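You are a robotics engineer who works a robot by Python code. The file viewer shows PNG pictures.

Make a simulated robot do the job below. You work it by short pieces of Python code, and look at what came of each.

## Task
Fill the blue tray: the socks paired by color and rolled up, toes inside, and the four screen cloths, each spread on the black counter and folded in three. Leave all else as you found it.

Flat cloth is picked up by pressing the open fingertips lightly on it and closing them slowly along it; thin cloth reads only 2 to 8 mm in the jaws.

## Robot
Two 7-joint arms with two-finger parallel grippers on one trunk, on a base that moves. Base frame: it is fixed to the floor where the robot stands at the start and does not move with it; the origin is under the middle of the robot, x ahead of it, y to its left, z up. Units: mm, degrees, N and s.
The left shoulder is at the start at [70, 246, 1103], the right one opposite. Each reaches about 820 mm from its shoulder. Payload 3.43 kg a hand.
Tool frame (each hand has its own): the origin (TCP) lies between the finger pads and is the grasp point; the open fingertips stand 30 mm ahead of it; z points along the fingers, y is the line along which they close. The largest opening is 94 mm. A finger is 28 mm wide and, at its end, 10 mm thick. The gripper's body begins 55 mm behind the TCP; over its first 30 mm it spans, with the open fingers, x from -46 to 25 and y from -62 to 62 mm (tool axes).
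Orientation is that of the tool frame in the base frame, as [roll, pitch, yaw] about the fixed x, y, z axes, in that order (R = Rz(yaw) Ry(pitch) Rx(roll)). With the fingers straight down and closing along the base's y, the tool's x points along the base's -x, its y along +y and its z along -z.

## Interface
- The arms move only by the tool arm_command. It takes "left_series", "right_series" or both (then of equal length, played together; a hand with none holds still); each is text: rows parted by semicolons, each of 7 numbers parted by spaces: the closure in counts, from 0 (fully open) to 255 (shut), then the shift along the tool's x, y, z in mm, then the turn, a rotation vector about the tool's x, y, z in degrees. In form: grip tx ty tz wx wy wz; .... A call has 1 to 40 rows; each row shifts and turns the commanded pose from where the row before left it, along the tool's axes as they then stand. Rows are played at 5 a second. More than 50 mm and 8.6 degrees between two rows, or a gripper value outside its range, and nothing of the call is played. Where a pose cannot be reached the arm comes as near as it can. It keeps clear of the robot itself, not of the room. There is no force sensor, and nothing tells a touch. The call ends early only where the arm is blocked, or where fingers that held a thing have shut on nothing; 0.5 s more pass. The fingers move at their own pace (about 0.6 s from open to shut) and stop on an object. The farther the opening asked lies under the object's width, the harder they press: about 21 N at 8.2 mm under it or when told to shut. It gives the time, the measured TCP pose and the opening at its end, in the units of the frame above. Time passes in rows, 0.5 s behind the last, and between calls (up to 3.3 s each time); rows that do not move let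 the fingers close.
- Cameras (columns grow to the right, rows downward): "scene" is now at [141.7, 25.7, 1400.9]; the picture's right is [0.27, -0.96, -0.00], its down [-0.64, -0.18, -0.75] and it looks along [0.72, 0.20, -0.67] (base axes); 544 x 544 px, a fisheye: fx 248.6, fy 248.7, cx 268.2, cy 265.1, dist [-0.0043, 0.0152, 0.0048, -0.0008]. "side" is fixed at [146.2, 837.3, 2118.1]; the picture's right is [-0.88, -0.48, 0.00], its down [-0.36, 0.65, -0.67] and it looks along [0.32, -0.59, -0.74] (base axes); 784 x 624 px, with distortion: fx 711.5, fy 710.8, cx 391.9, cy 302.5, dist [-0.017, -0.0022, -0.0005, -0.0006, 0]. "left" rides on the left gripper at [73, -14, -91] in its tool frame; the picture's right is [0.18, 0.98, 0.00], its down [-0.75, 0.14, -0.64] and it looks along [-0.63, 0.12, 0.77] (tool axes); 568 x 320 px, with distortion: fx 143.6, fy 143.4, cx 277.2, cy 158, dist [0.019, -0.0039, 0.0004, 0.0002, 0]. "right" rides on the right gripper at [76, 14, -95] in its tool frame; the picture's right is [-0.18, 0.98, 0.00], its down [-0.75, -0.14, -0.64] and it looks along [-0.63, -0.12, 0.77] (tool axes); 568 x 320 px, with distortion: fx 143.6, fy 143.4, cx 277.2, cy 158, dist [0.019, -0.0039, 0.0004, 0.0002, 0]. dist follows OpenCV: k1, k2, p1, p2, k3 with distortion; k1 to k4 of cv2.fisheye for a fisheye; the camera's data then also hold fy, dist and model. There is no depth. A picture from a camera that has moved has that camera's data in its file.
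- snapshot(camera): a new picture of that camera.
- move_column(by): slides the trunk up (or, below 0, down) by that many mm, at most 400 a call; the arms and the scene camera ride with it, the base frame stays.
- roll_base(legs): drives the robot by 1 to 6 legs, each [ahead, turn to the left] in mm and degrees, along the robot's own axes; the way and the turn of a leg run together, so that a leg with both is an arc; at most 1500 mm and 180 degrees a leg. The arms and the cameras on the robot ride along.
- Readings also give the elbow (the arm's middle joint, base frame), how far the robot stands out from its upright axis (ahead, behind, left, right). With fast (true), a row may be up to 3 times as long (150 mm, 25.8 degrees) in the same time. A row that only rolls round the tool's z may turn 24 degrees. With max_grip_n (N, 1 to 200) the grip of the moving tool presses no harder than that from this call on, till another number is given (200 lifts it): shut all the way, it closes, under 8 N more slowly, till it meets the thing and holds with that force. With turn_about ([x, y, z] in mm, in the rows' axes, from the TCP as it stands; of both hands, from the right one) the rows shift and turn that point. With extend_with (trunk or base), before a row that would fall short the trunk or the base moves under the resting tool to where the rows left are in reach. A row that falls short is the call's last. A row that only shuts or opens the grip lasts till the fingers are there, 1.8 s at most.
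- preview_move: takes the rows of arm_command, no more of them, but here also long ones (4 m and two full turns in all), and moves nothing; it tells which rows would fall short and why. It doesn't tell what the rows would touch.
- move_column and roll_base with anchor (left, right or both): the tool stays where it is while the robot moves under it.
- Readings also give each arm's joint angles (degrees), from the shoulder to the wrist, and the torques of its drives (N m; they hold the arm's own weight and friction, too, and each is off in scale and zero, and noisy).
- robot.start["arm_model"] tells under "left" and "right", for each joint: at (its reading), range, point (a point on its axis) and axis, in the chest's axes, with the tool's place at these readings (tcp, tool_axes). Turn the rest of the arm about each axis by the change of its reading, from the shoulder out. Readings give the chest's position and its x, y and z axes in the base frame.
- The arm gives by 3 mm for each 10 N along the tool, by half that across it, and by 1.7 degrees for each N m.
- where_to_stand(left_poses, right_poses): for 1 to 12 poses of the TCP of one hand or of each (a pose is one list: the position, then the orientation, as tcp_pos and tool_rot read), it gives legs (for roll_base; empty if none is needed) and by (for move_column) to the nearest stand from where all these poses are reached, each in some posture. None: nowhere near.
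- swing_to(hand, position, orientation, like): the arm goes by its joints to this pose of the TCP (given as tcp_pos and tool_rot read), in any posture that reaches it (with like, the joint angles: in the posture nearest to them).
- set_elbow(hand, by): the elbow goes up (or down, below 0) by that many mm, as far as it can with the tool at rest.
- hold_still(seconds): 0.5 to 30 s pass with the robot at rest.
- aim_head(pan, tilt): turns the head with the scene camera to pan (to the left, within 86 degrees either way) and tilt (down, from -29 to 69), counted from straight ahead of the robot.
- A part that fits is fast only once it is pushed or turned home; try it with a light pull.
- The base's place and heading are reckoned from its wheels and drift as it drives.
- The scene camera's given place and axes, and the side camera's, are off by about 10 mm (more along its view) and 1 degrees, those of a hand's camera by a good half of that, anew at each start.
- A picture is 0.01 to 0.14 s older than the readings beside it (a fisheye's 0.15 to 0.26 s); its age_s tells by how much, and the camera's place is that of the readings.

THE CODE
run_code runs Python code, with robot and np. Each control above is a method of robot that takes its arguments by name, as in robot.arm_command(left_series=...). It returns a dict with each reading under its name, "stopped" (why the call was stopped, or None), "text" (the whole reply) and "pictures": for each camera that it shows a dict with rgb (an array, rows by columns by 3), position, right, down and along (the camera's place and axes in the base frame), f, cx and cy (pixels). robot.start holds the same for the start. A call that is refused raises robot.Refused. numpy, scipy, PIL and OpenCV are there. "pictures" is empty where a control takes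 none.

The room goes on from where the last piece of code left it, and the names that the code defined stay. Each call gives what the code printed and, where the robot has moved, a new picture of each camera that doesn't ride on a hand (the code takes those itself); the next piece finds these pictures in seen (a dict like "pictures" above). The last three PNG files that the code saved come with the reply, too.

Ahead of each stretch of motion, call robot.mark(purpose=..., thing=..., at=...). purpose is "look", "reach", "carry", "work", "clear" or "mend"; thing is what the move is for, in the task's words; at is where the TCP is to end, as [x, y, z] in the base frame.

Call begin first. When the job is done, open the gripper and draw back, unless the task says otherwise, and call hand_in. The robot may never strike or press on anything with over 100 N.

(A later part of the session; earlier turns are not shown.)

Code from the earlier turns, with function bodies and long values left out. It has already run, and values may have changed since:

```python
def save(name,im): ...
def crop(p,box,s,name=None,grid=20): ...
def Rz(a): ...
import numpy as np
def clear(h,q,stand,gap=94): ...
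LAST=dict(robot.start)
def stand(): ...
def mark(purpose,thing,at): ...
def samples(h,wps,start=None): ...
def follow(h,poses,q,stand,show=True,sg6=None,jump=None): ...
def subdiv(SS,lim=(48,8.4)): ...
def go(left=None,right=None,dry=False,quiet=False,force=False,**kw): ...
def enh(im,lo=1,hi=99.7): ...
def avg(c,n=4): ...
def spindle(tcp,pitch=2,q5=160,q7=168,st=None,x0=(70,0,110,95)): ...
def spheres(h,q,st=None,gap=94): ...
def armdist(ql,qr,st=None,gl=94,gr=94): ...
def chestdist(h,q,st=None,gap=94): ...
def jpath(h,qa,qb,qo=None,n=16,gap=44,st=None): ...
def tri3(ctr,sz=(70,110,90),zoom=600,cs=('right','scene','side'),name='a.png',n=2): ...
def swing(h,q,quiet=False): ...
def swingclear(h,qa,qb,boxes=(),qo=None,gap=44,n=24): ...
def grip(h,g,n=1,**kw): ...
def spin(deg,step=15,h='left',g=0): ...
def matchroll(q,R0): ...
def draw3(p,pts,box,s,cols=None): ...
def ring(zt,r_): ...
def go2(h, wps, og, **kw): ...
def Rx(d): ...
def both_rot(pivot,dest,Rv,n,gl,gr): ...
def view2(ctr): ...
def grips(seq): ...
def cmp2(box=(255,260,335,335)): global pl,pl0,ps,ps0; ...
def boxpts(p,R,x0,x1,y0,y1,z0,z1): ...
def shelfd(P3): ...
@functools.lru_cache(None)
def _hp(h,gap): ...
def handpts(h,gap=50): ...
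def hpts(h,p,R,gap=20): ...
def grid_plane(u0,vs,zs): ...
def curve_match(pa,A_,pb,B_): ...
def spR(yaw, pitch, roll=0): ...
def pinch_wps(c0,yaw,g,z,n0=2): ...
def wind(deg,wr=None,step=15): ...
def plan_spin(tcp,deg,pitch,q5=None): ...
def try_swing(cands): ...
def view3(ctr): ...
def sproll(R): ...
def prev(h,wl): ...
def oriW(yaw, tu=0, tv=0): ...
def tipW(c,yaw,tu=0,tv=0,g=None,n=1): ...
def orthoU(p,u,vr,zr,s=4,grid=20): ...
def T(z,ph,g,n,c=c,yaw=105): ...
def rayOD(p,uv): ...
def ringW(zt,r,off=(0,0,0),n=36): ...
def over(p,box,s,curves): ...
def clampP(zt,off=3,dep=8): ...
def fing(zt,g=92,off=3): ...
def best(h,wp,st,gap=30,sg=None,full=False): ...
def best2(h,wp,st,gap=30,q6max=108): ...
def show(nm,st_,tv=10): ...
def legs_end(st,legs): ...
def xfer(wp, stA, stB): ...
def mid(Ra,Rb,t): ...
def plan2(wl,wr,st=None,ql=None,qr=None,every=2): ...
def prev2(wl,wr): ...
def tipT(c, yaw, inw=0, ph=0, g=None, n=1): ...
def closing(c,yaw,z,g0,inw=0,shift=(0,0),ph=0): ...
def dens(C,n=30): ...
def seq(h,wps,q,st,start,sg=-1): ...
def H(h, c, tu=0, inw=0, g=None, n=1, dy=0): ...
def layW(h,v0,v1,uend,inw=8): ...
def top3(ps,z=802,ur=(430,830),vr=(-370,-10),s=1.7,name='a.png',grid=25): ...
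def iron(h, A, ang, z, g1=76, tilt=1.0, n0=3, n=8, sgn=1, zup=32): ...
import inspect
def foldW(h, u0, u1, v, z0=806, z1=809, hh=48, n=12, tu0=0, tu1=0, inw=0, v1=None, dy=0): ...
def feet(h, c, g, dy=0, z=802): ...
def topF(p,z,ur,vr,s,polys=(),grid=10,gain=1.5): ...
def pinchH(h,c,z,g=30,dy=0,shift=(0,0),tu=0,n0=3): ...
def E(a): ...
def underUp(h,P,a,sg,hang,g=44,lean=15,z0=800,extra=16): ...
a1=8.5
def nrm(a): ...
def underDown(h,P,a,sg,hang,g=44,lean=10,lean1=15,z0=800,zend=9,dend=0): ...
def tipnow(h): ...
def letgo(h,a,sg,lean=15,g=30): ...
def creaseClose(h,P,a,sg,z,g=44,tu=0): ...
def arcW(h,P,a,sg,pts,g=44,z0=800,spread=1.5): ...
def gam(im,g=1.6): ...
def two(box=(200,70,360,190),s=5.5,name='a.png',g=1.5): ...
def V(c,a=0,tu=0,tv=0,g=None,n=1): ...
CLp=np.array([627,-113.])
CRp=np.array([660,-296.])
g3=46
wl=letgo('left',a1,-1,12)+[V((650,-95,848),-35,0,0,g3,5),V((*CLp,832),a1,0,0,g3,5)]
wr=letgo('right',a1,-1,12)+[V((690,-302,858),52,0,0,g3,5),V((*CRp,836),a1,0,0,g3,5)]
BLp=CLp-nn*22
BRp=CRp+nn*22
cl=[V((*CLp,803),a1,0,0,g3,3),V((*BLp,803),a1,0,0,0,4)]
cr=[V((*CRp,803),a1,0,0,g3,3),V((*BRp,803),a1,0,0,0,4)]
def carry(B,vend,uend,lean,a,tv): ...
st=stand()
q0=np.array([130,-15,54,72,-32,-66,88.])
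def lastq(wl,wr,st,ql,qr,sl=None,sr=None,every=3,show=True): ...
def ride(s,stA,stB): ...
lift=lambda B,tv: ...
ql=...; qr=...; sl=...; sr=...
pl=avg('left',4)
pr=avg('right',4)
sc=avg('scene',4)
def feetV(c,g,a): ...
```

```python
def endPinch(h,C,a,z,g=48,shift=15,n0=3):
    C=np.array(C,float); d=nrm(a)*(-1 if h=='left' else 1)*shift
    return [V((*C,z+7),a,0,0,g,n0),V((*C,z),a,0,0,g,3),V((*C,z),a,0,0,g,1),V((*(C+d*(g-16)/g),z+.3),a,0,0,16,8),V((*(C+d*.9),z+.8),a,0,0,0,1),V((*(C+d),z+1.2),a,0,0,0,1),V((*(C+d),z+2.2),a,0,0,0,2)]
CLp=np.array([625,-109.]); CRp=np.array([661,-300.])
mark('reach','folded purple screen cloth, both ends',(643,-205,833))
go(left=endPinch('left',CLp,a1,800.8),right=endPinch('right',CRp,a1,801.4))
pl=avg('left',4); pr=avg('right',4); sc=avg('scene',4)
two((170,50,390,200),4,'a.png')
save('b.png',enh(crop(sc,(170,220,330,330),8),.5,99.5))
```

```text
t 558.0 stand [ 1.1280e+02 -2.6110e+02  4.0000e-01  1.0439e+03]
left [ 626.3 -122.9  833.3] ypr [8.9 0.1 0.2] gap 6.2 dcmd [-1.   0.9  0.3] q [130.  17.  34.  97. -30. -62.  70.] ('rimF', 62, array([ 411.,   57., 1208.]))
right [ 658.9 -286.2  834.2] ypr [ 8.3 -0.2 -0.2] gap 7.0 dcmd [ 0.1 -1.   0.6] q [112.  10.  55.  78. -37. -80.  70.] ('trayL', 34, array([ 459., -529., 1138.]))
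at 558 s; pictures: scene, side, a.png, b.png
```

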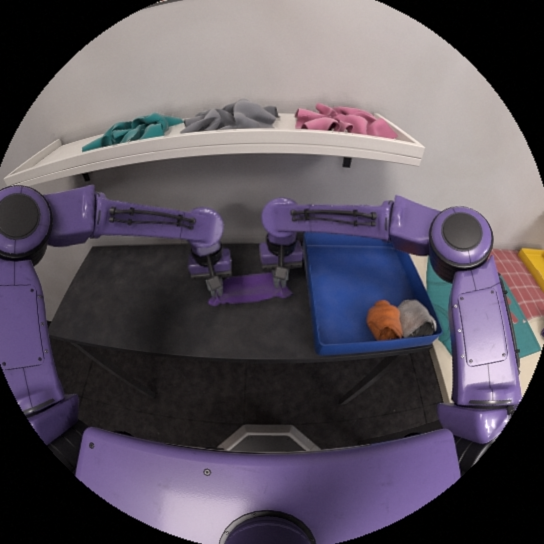

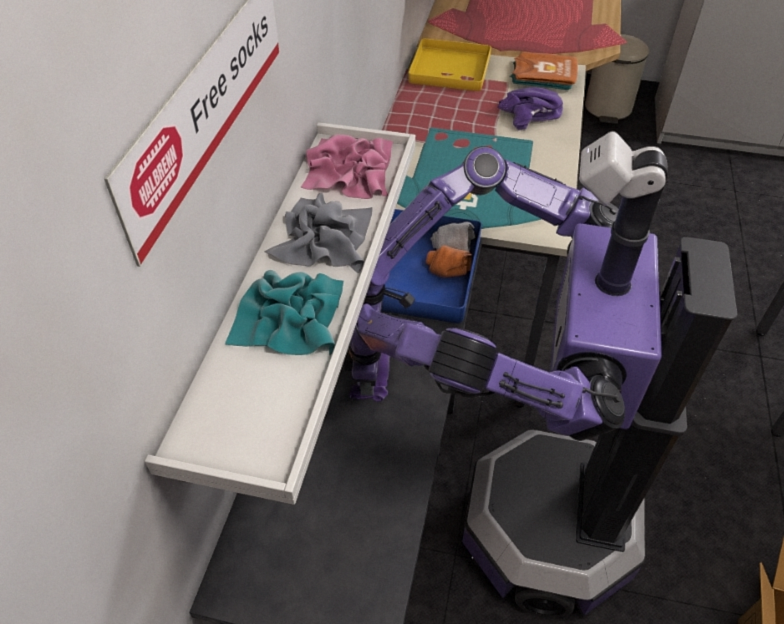

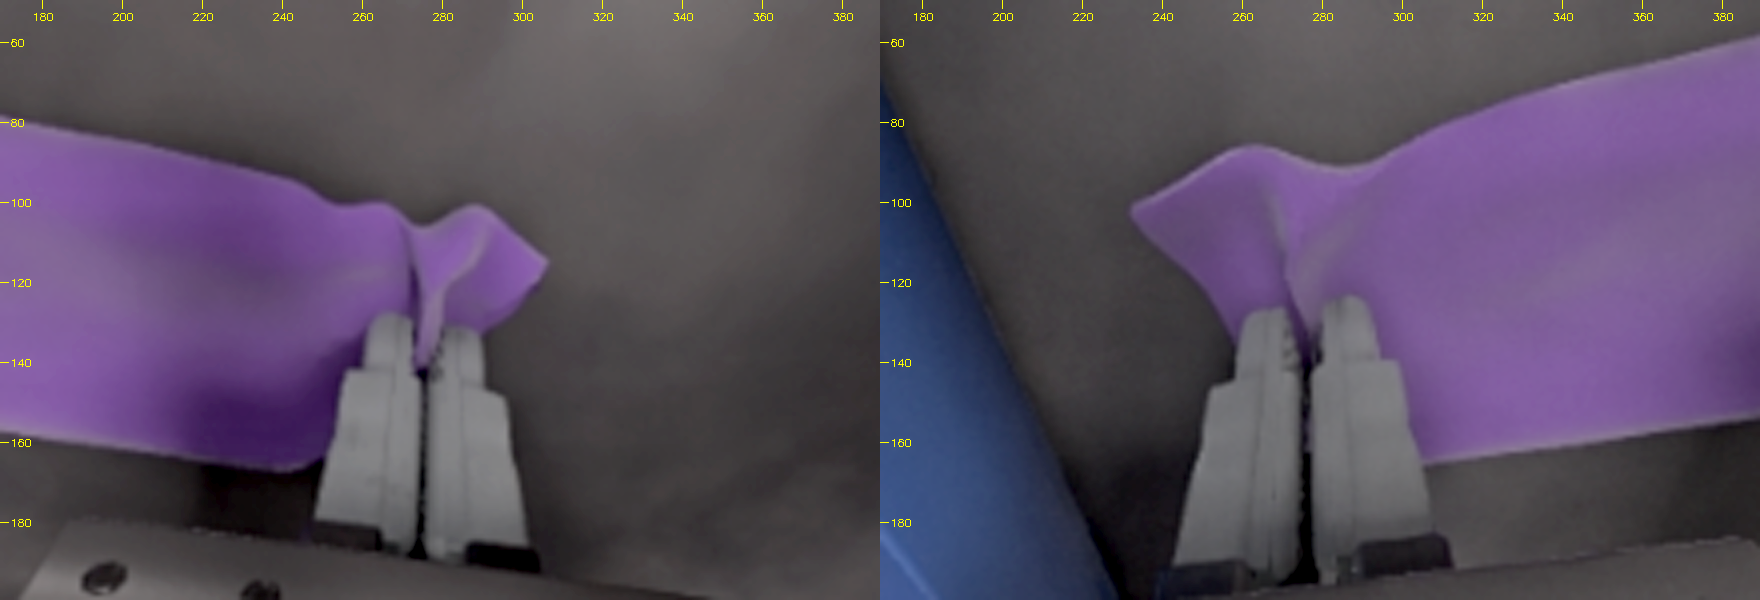

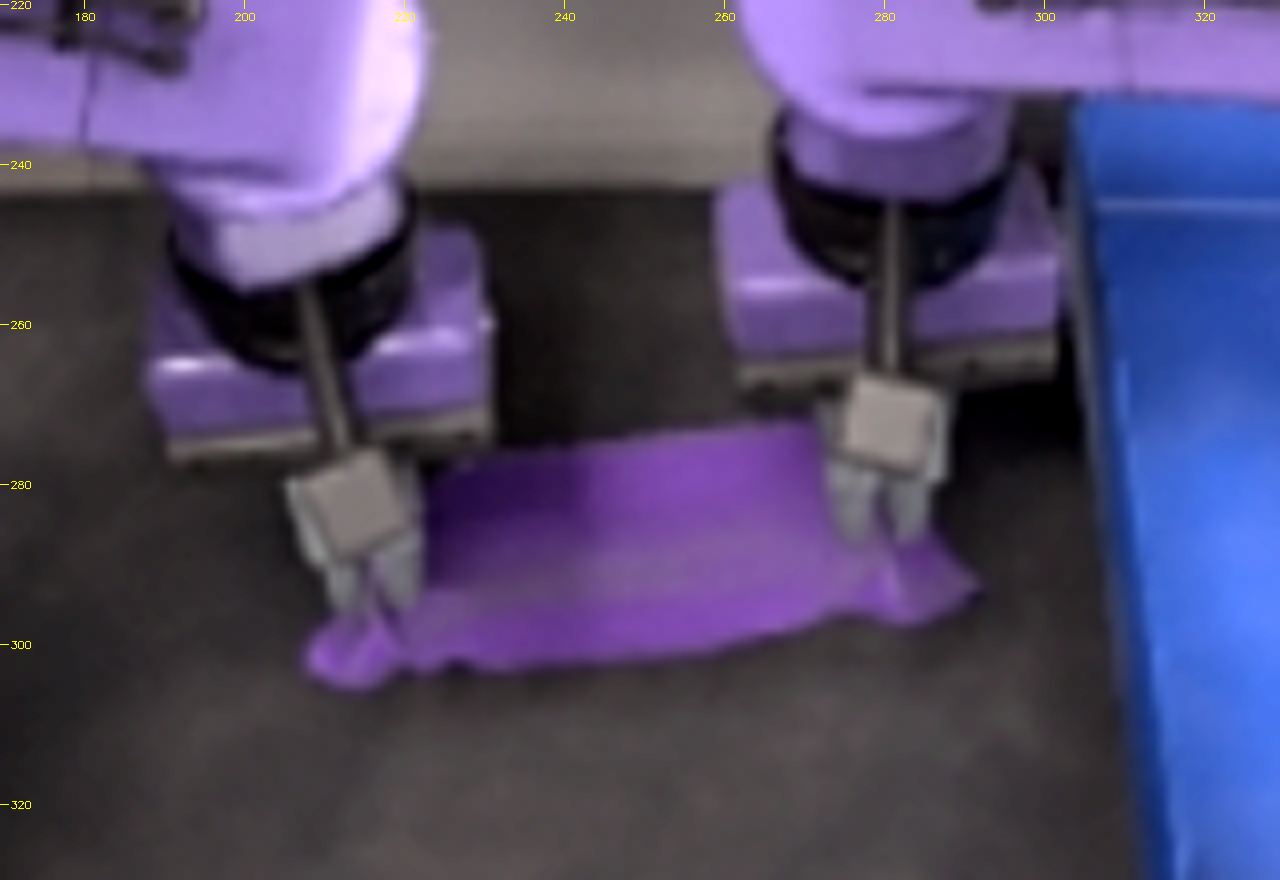

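```python
DH=83.2
def strip(pts,dh=None):
    # pts: (u,v,ztip,yaw,lean,n[,gap[,dh]]) of the strip's middle
    L=[];R_=[]
    for p in pts:
        u,v,z,a,t,n=p[:6]; g=p[6] if len(p)>6 else 0; d=p[7] if len(p)>7 else (dh or DH); c=np.array([u,v]); k=nrm(a)*d
        L.append((n,np.array([*(c+k),z])-30*(Rz(a)@oriW(0,t,0))[:,2],Rz(a)@oriW(0,t,0),g)); R_.append((n,np.array([*(c-k),z])-30*(Rz(a)@oriW(0,t,0))[:,2],Rz(a)@oriW(0,t,0),g))
    return L,R_
print(tipnow('left'),tipnow('right'),np.linalg.norm(tipnow('left')-tipnow('right')))
st=stand()
l1,r1=strip([(641,-206,845,11,5,4),(615,-232,890,13,18,5)])
ql,qr,sl,sr=lastq(l1,r1,st,np.array(LAST['left_joint angles']),np.array(LAST['right_joint angles']),every=2)
sB=legs_end(st,[[0,-16]]); print(clear('left',ql,sB,5),clear('right',qr,sB,5))
l2,r2=strip([(635,-470,890,0,18,5),(660,-518,872,0,16,4),(705,-518,838,0,11,4),(750,-518,811,0,7,5)])
_=lastq(l2,r2,sB,ql,qr,ride(sl,st,sB),ride(sr,st,sB),every=2)
```

```text
[ 627.21714117 -123.83523795  803.        ] [ 658.78285883 -285.16476205  803.6       ] 164.3896890861238
0 [ 627. -124.  841.] (array([132,  17,  33,  98, -30, -61,  70]), ('rimF', 59)) | [ 658. -286.  841.] (array([114,  10,  55,  79, -38, -79,  69]), ('trayL', 40)) 49
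2 [ 624. -124.  864.] (array([137,  16,  32, 101, -29, -60,  72]), ('rimF', 51)) | [ 656. -287.  864.] (array([117,  12,  56,  83, -39, -79,  70]), ('rimF', 49)) 50
4 [ 618. -128.  885.] (array([142,  16,  32, 105, -32, -59,  76]), ('rimF', 48)) | [ 650. -291.  885.] (array([120,  15,  57,  88, -43, -77,  72]), ('rimF', 41)) 51
6 [ 601. -142.  905.] (array([148,  14,  33, 111, -35, -55,  82]), ('rimF', 45)) | [ 636. -305.  905.] (array([125,  20,  57,  98, -49, -73,  74]), ('rimF', 34)) 51
8 [ 587. -153.  919.] (array([154,  10,  33, 116, -38, -50,  88]), ('rimF', 56)) | [ 625. -315.  919.] (array([129,  25,  56, 106, -55, -69,  78]), ('rimF', 34)) 50
('rimF', 49, array([ 398.,  -50., 1293.])) ('rimF', 55, array([ 301., -672., 1204.]))
0 [ 602. -302.  919.] (array([153,   8,  34, 113, -36, -51,  88]), ('rimF', 47)) | [ 595. -468.  919.] (array([128,  27,  56, 105, -56, -70,  75]), ('rimF', 51)) 50
2 [ 613. -346.  919.] (array([147,   2,  37, 103, -33, -55,  91]), ('trayL', 30)) | [ 610. -512.  919.] (array([125,  32,  57, 102, -57, -72,  68]), ('rimF', 42)) 50
4 [ 626. -387.  919.] (array([142,  -3,  39,  93, -30, -60,  92]), ('trayL', 31)) | [ 626. -553.  919.] (array([123,  36,  57,  97, -56, -73,  59]), ('rimF', 44)) 50
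6 [ 637. -418.  913.] (array([137,  -8,  39,  83, -26, -63,  90]), ('rimF', 33)) | [ 638. -585.  913.] (array([121,  37,  57,  92, -54, -74,  54]), ('rimF', 59)) 50
8 [ 652. -435.  901.] (array([133, -11,  38,  76, -23, -65,  88]), ('rimF', 34)) | [ 652. -601.  901.] (array([118,  36,  58,  87, -54, -74,  50]), ('trayR', 63)) 50
10 [ 674. -435.  885.] (array([126, -10,  38,  69, -22, -68,  85]), ('rimF', 31)) | [ 674. -601.  885.] (array([113,  31,  59,  78, -50, -76,  46]), ('trayR', 61)) 50
12 [ 699. -435.  867.] (array([120, -11,  36,  59, -19, -72,  80]), ('rimF', 36)) | [ 699. -601.  867.] (array([109,  24,  59,  66, -46, -79,  42]), ('trayR', 58)) 50
14 [ 722. -435.  854.] (array([113, -11,  38,  49, -19, -77,  78]), ('rimF', 48)) | [ 722. -601.  854.] (array([104,  18,  59,  54, -42, -81,  38]), ('trayR', 50)) 50
16 [ 741. -435.  844.] (array([105, -12,  40,  37, -20, -83,  76]), ('trayL', 40)) | [ 741. -601.  844.] (array([ 99,  11,  61,  40, -39, -86,  34]), ('trayR', 41)) 50
17 [ 746. -435.  841.] (array([102, -13,  41,  31, -19, -86,  75]), ('trayL', 37)) | [ 746. -601.  841.] (array([ 97,   8,  62,  33, -38, -89,  32]), ('trayR', 38)) 50
at 558 s; pictures: none, as the robot has not moved
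```

```python
DH=82.4
l1,r1=strip([(641,-206,845,11,5,4),(615,-232,892,13,18,5)])
mark('carry','folded purple screen cloth',(746,-518,841))
go(left=l1,right=r1)
pl=avg('left',3); pr=avg('right',3); sc=avg('scene',4)
two((170,50,390,200),4,'a.png')
save('b.png',enh(crop(sc,(180,220,340,330),8),.5,99.5))
```

```text
t 560.6 stand [ 1.1340e+02 -2.6120e+02  4.0000e-01  1.0446e+03]
left [ 587.1 -153.3  920.1] ypr [13.5 17.6  0.1] gap 5.4 dcmd [-0.3  0.5 -0.4] q [154.  11.  34. 115. -38. -52.  89.] ('rimF', 53, array([ 331.,   25., 1291.]))
right [ 624.9 -315.6  919.9] ypr [12.7 17.8  0.1] gap 3.0 dcmd [ 0.4 -1.2 -0.6] q [130.  24.  56. 105. -55. -69.  78.] ('rimF', 32, array([ 407., -603., 1207.]))
at 561 s; pictures: scene, side, a.png, b.png
```

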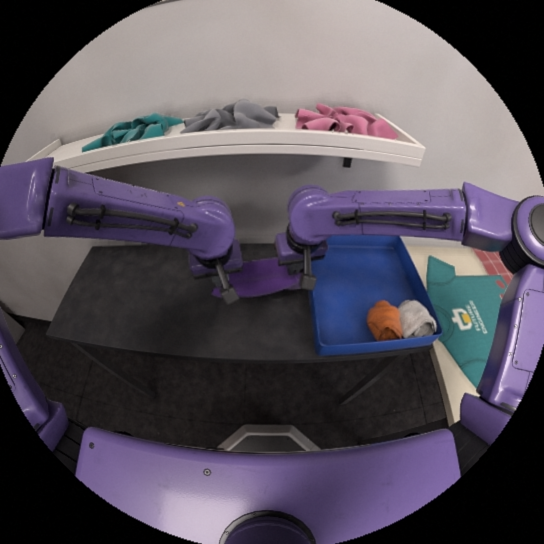

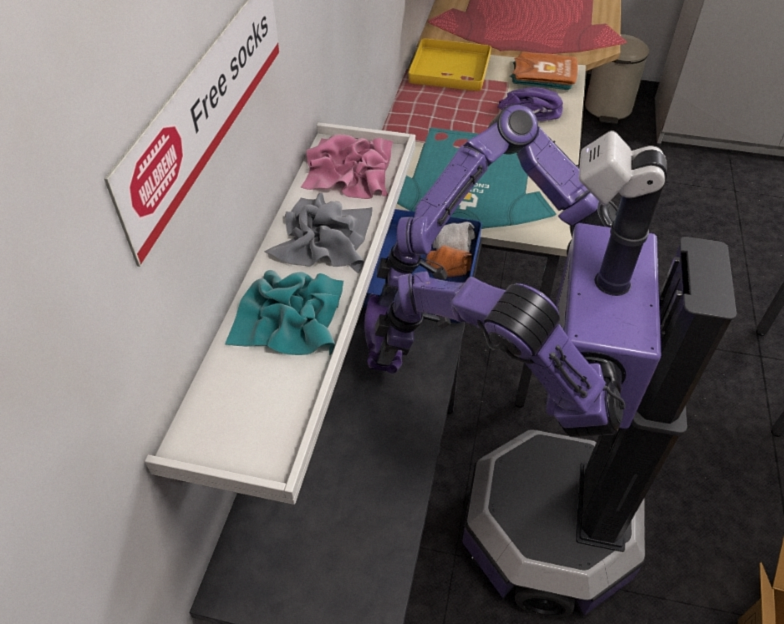

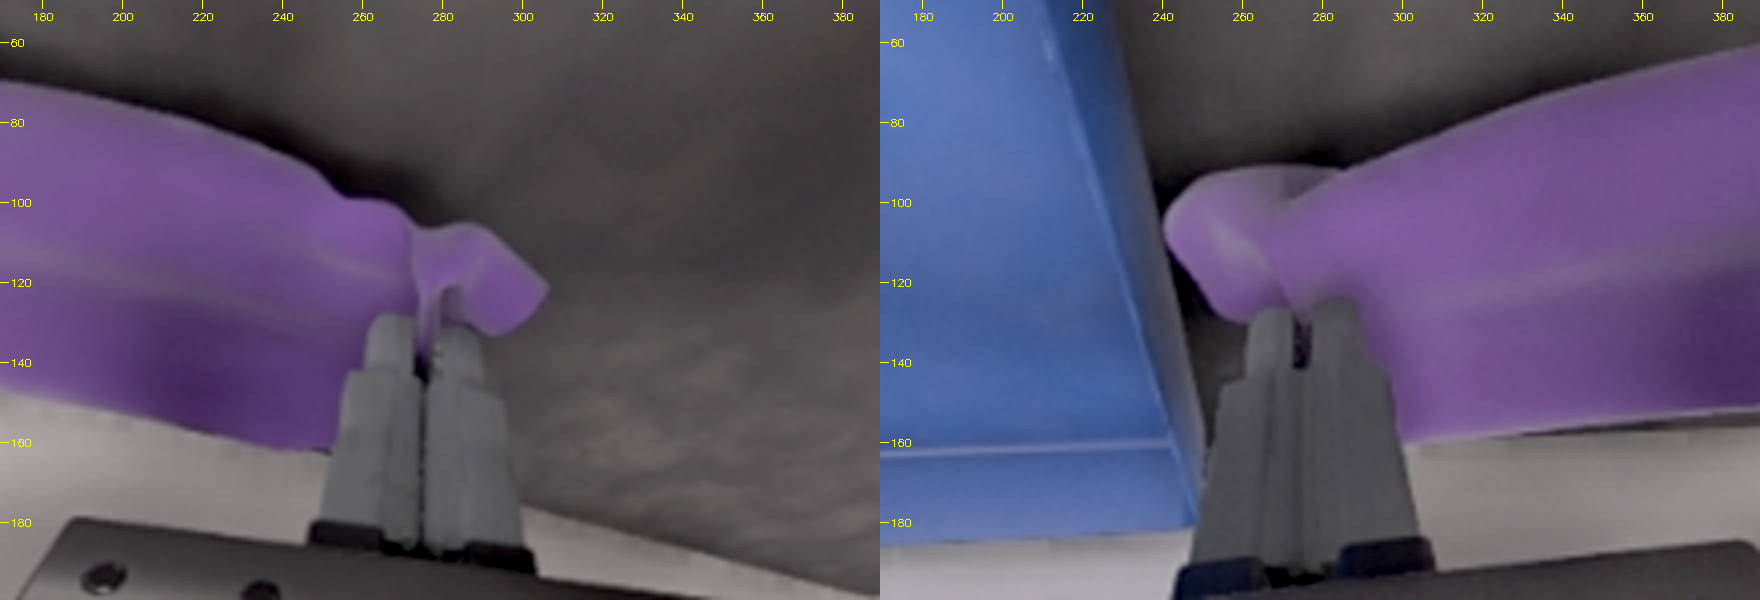

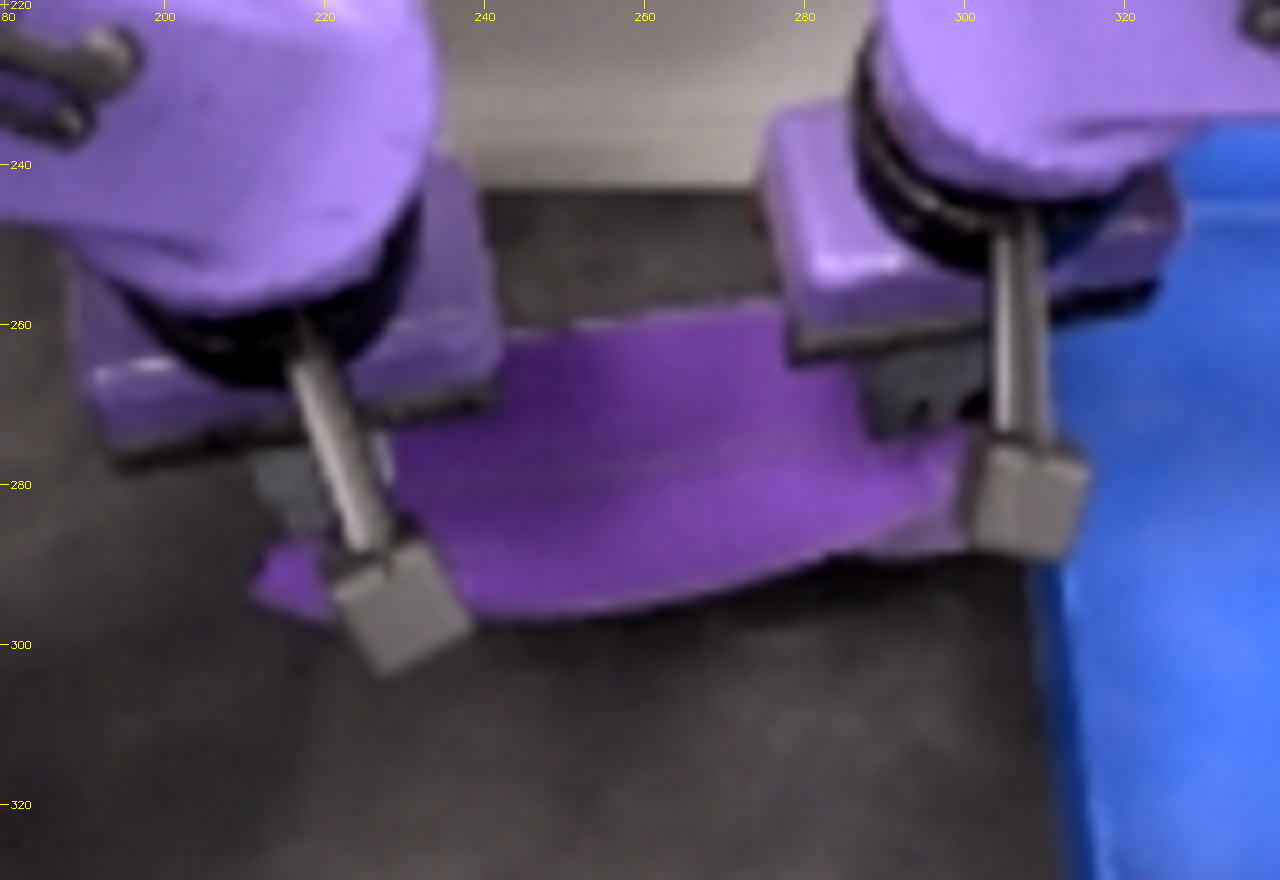

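```python
pl=avg('left',6); pr=avg('right',6); sd=avg('side',6)
save('a.png',np.vstack([gam(enh(crop(pl,(0,20,340,200),5),.5,99),1.3),gam(enh(crop(pr,(220,20,560,200),5),.5,99),1.3)]))
save('b.png',gam(enh(crop(sd,(345,270,435,390),9),.5,99.5),1.4))
```

```text
at 561 s; pictures: a.png, b.png
```

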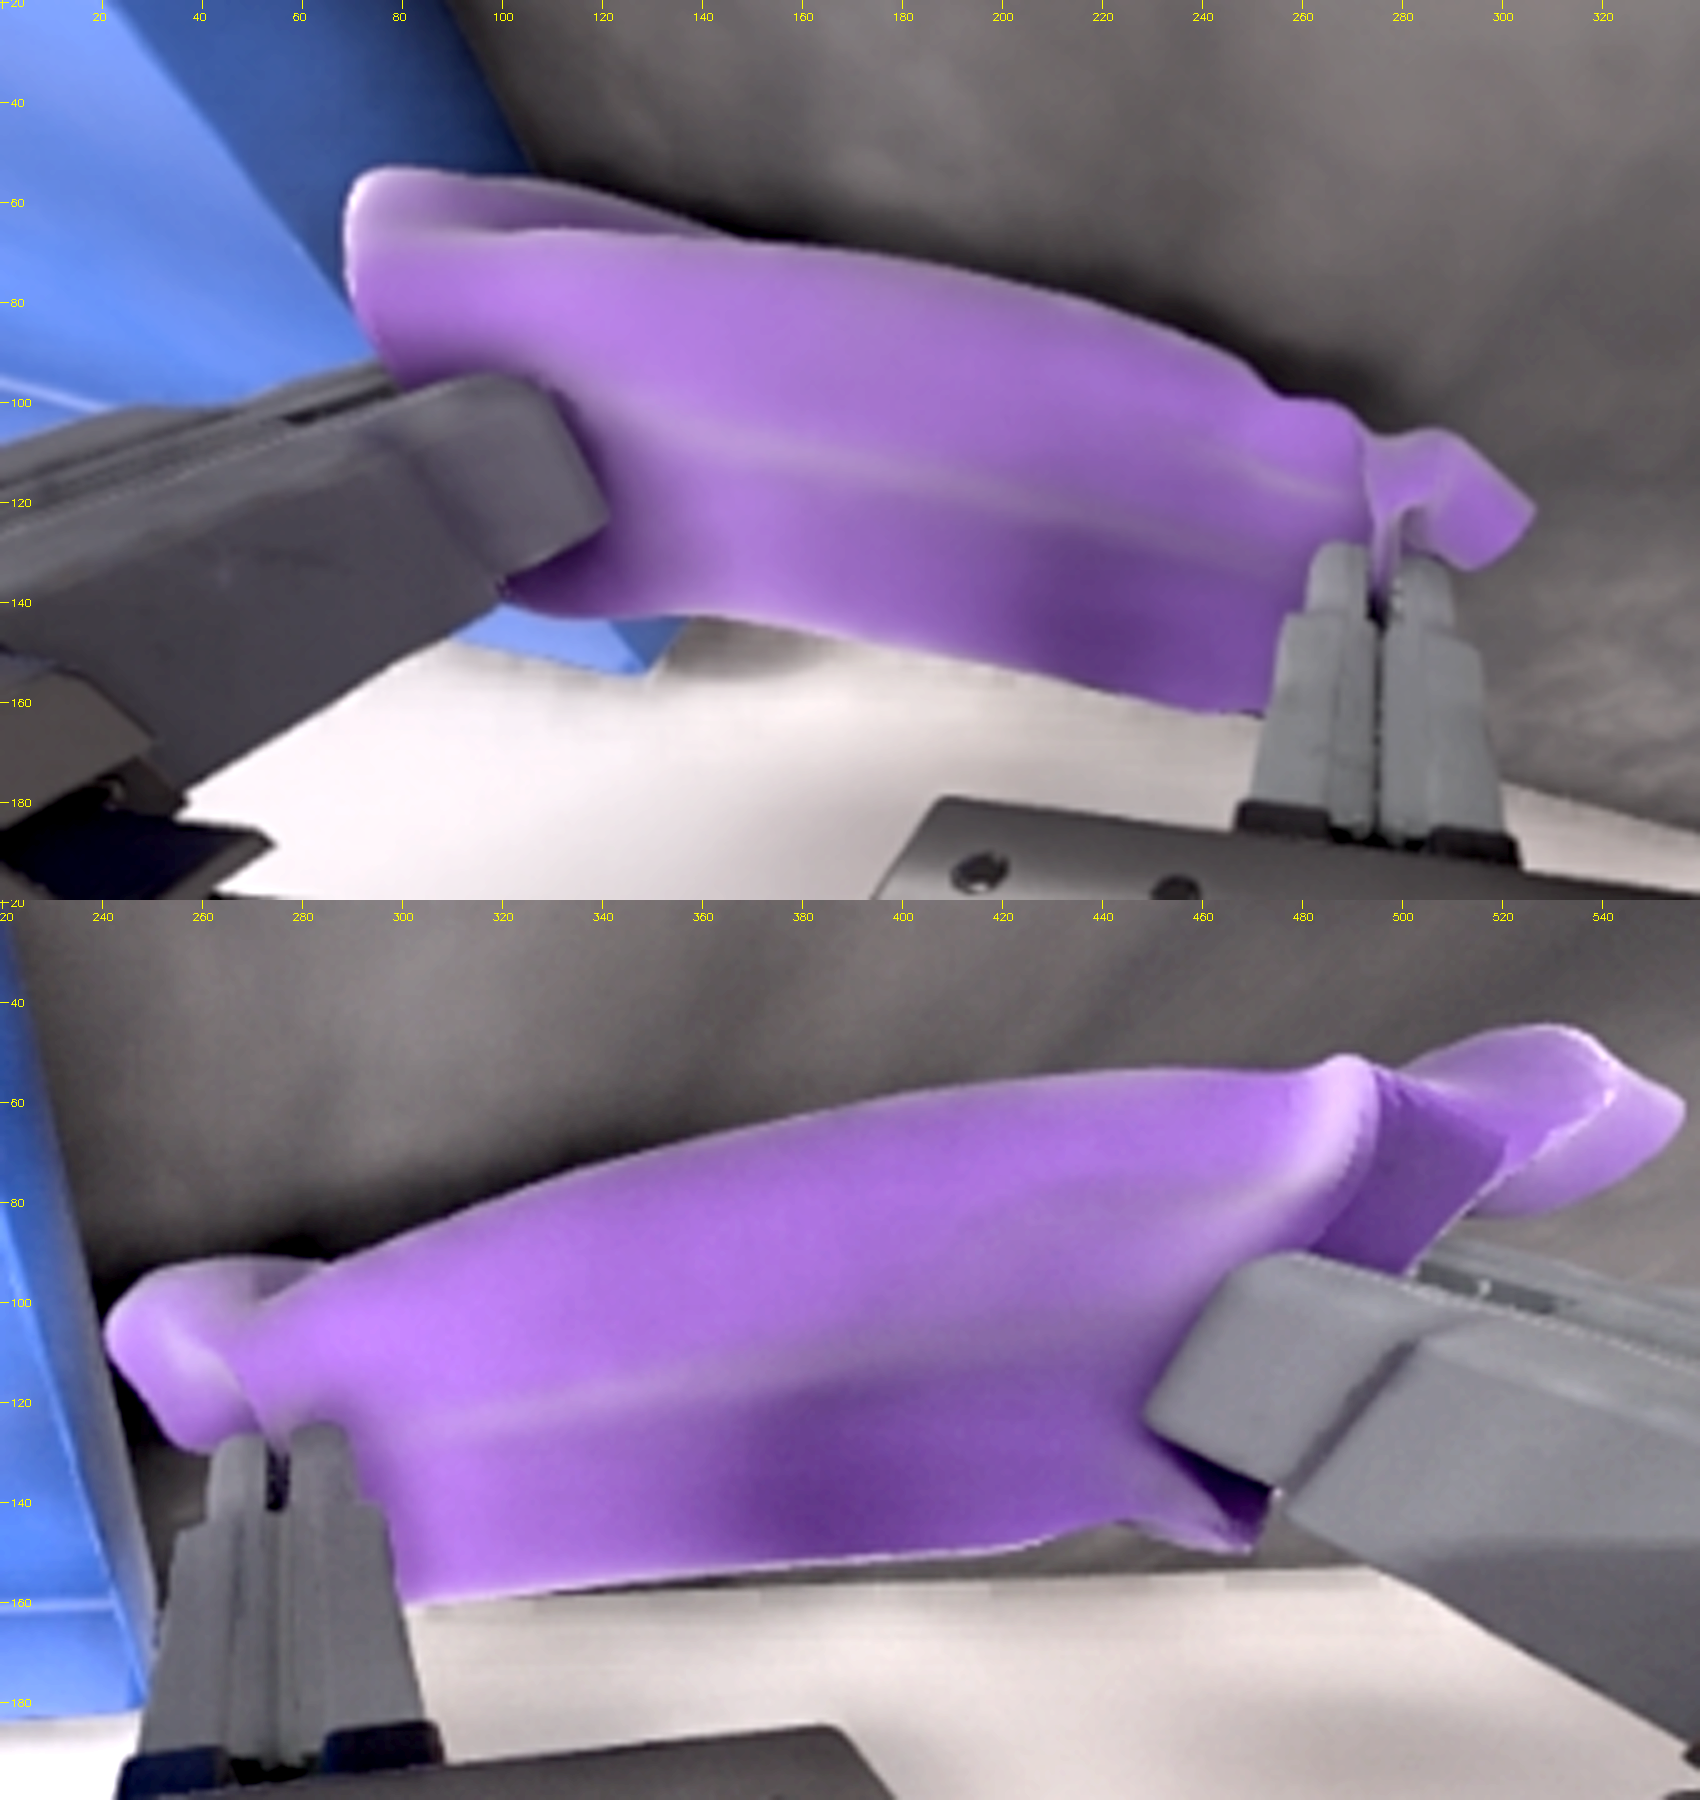

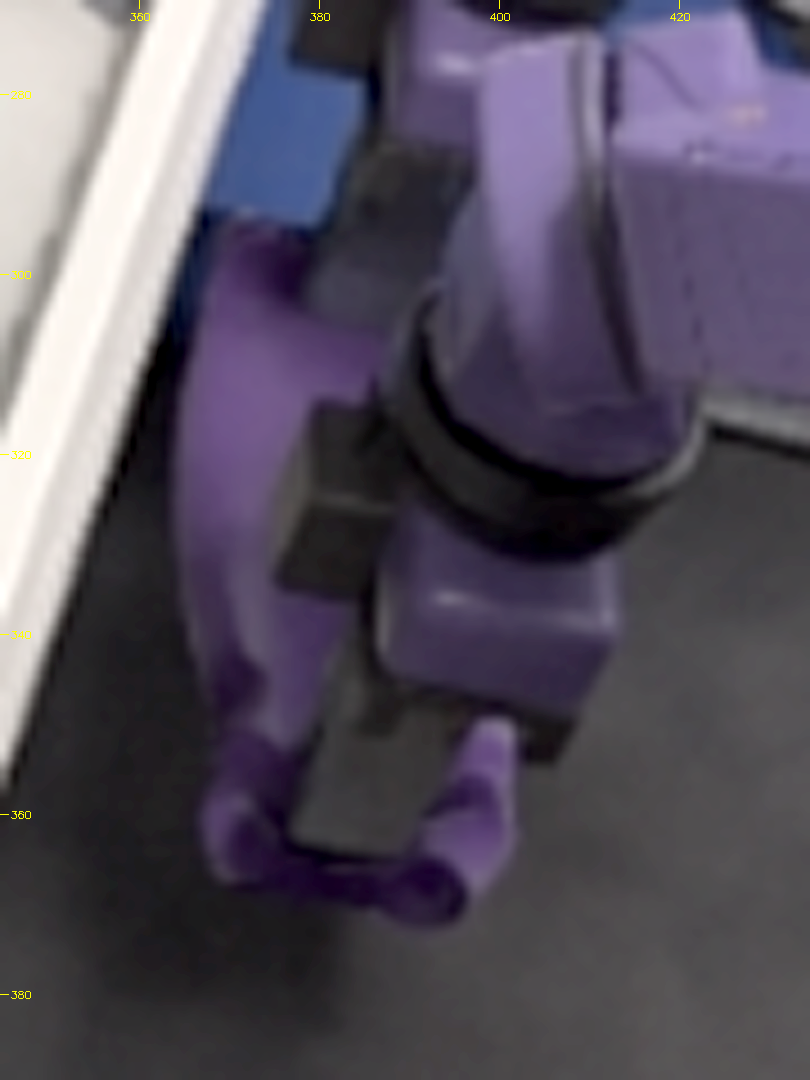

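```python
DH=81.5
l1,r1=strip([(668,-208,866,6,9,5),(655,-202,835,2,3,3),(632,-200,812,0,0,3),(628,-200,803.0,0,0,3)])
_=lastq(l1,r1,stand(),np.array(LAST['left_joint angles']),np.array(LAST['right_joint angles']),every=3)
mark('mend','folded purple screen cloth, set down to grip anew',(628,-200,833))
go(left=l1,right=r1)
pl=avg('left',4); pr=avg('right',4); sc=avg('scene',4)
two((170,50,390,200),4,'a.png')
save('b.png',enh(crop(sc,(180,220,340,330),8),.5,99.5))
```

```text
0 [ 599. -150.  917.] (array([151,  12,  33, 113, -37, -53,  85]), ('rimF', 44)) | [ 632. -311.  917.] (array([128,  22,  56, 102, -52, -70,  77]), ('rimF', 28)) 48
3 [ 649. -132.  902.] (array([140,  15,  34,  99, -32, -60,  71]), ('rimF', 29)) | [ 668. -294.  902.] (array([121,  15,  57,  87, -44, -76,  75]), ('rimF', 28)) 47
6 [ 653. -122.  875.] (array([134,  16,  34,  95, -29, -63,  63]), ('rimF', 36)) | [ 663. -285.  875.] (array([117,  12,  57,  81, -40, -80,  78]), ('rimF', 41)) 47
9 [ 637. -119.  848.] (array([132,  17,  33,  96, -28, -63,  60]), ('rimF', 51)) | [ 638. -282.  848.] (array([116,  11,  56,  84, -38, -79,  81]), ('trayL', 48)) 47
12 [ 629. -118.  835.] (array([131,  17,  33,  97, -29, -62,  60]), ('rimF', 60)) | [ 629. -282.  835.] (array([115,  12,  56,  86, -39, -78,  83]), ('trayL', 37)) 47
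13 [ 628. -118.  833.] (array([131,  17,  32,  97, -29, -61,  60]), ('rimF', 61)) | [ 628. -282.  833.] (array([114,  12,  56,  86, -40, -77,  83]), ('trayL', 35)) 47
t 563.6 stand [ 1.1300e+02 -2.6100e+02  4.0000e-01  1.0448e+03]
left [ 627.5 -117.8  833.5] ypr [ 0.3 -0.2 -0.1] gap 5.4 dcmd [-0.5  0.7  0.5] q [129.  19.  35.  97. -32. -64.  62.] ('rimF', 63, array([ 412.,   67., 1203.]))
right [ 629.3 -282.5  835.3] ypr [-0.1  0.2  0. ] gap 3.0 dcmd [ 1.3 -1.   2.3] q [116.  11.  54.  86. -38. -76.  82.] ('trayL', 36, array([ 452., -537., 1155.]))
at 564 s; pictures: scene, side, a.png, b.png
```

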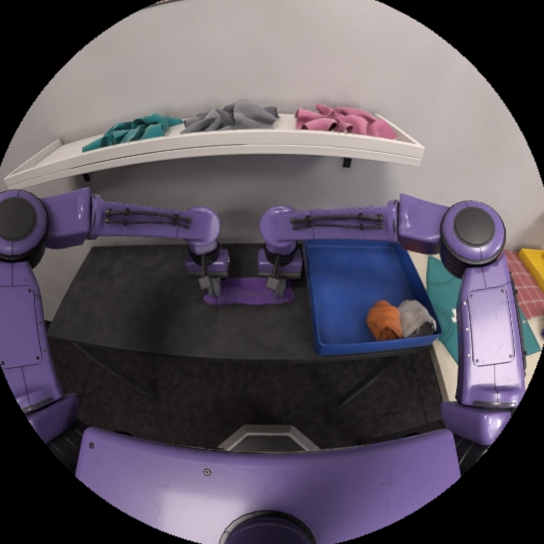

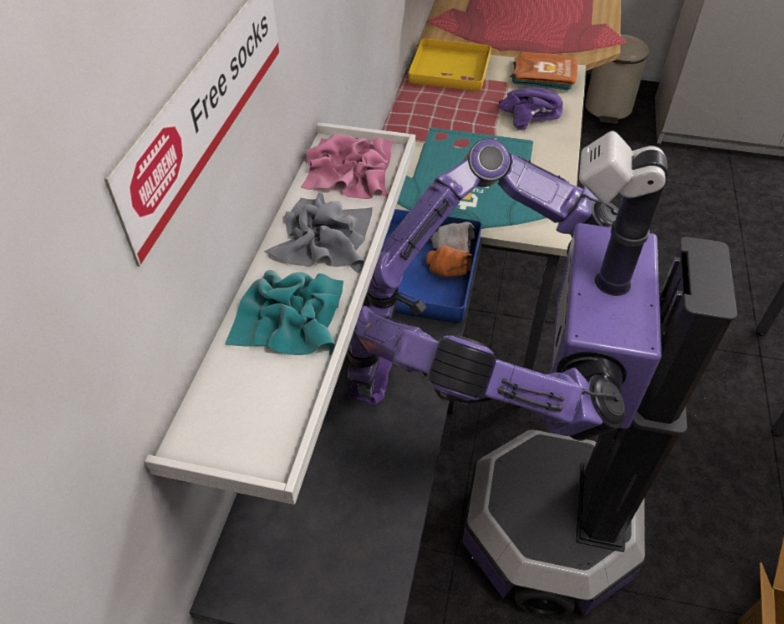

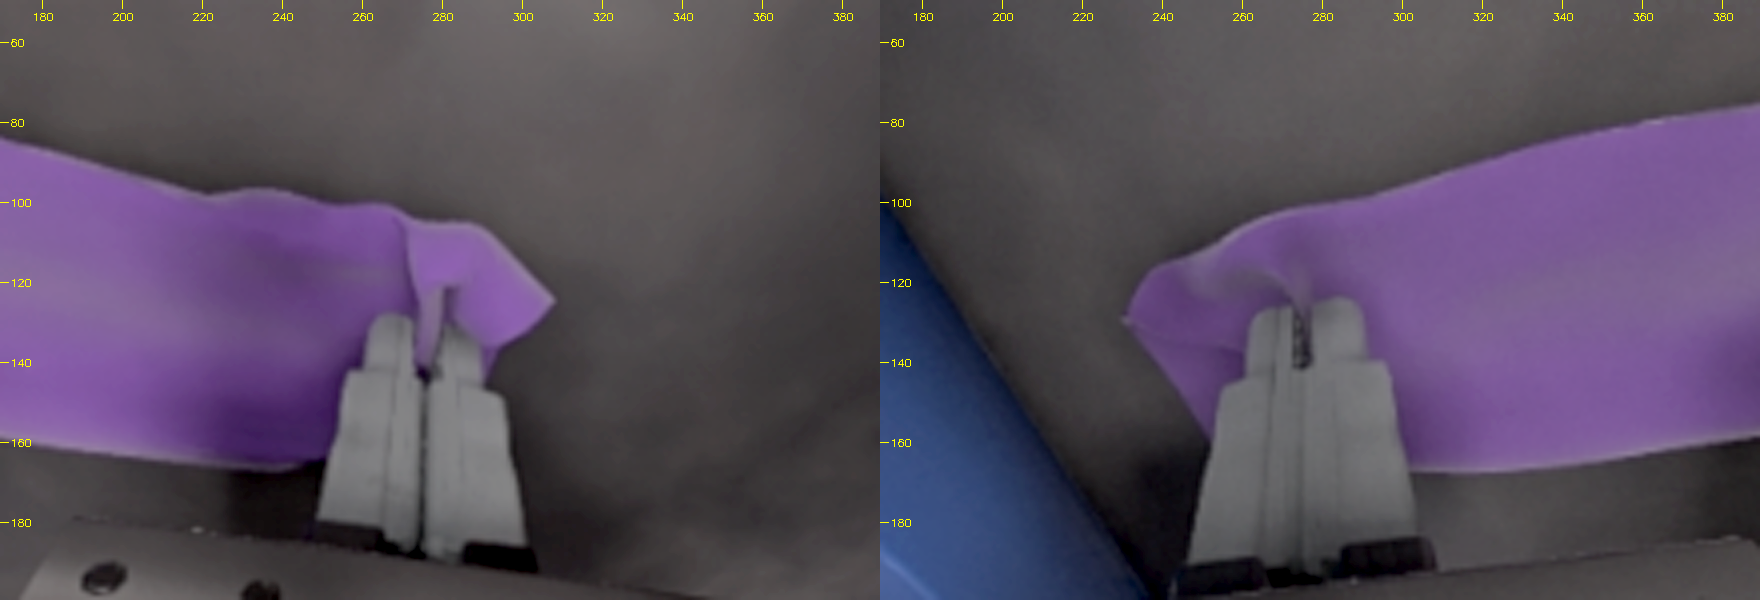

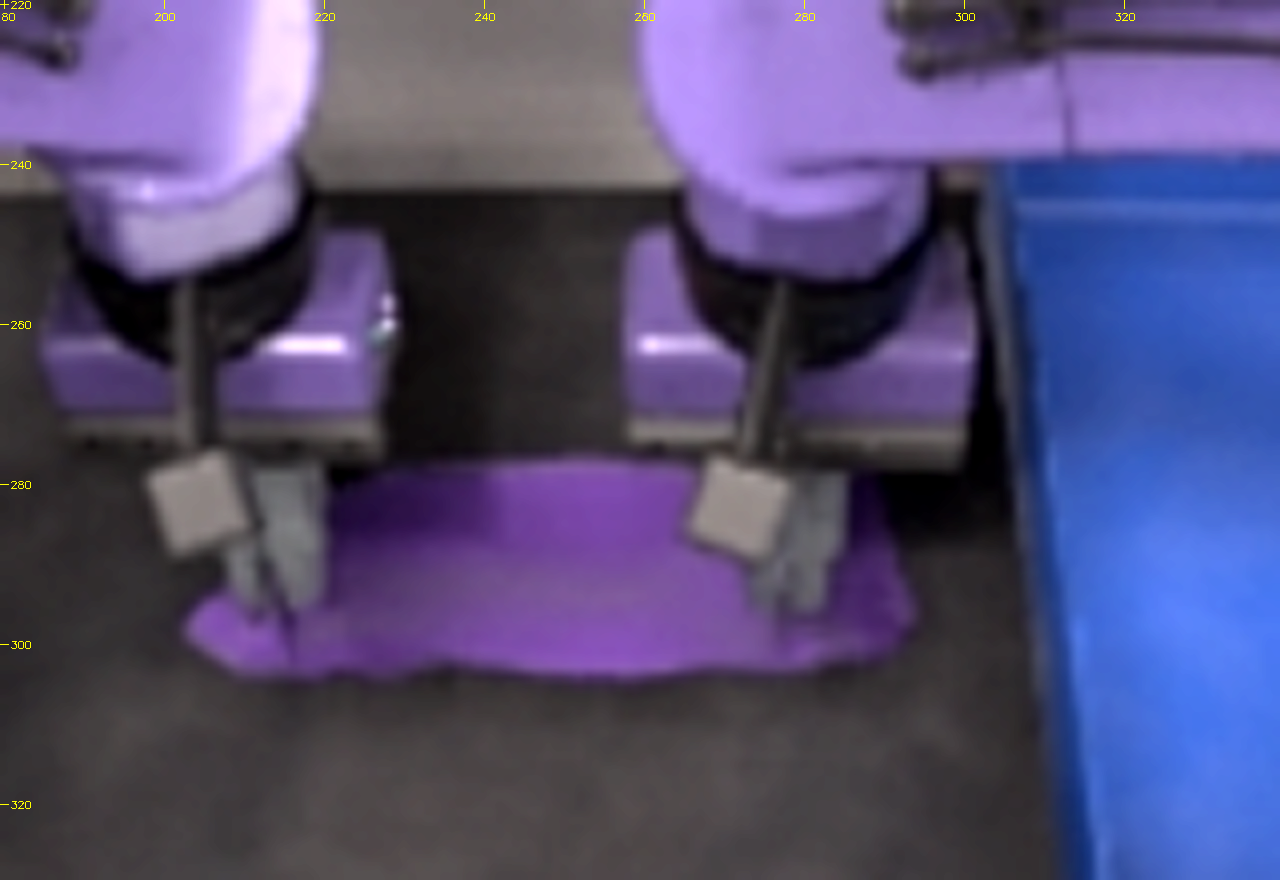

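```python
def unpinch(h,z,g=44,up=20,gend=None,a=0,lean=0):
    t=tipnow(h); d=nrm(a)*(1 if h=='left' else -1)
    return [V((*(t[:2]+d*5),z),a,lean,0,14,2),V((*(t[:2]+d*(g/2-2)),z),a,lean,0,g,6),V((*(t[:2]+d*(g/2-1)),z+3),a,lean,0,g,2),V((*(t[:2]+d*(g/2-1)),z+up),a,lean,0,gend or g,2)]
go(left=unpinch('left',803.2,46,22,58),right=unpinch('right',804.3,46,22,58))
pl=avg('left',4); pr=avg('right',4); sc=avg('scene',4)
def strip3(z=804,ur=(550,730),vl=(-200,-50),vr=(-370,-220),fl=(),fr=(),name='a.png'):
    m=(vl[0]+vr[1])/2
    save(name,np.hstack([topF(pl,z,ur,vl,4,fl),topF(sc,z,ur,(m-75,m+75),4),topF(pr,z,ur,vr,4,fr)]))
strip3(); two((150,50,410,220),3.4,'b.png')
```

```text
t 566.5 stand [ 1.1340e+02 -2.6100e+02  4.0000e-01  1.0446e+03]
left [627.1 -95.2 854.4] ypr [ 0.2 -0.  -0.2] gap 57.8 dcmd [-0.9  1.3 -0.8] q [133.  23.  34.  99. -30. -66.  60.] ('rimF', 53, array([ 398.,   84., 1214.]))
right [ 628.4 -304.6  855.6] ypr [-0.1 -0.1  0. ] gap 58.1 dcmd [ 0.4 -1.1 -0.7] q [119.  15.  53.  89. -36. -78.  80.] ('trayL', 10, array([ 443., -556., 1169.]))
at 567 s; pictures: scene, side, a.png, b.png
```

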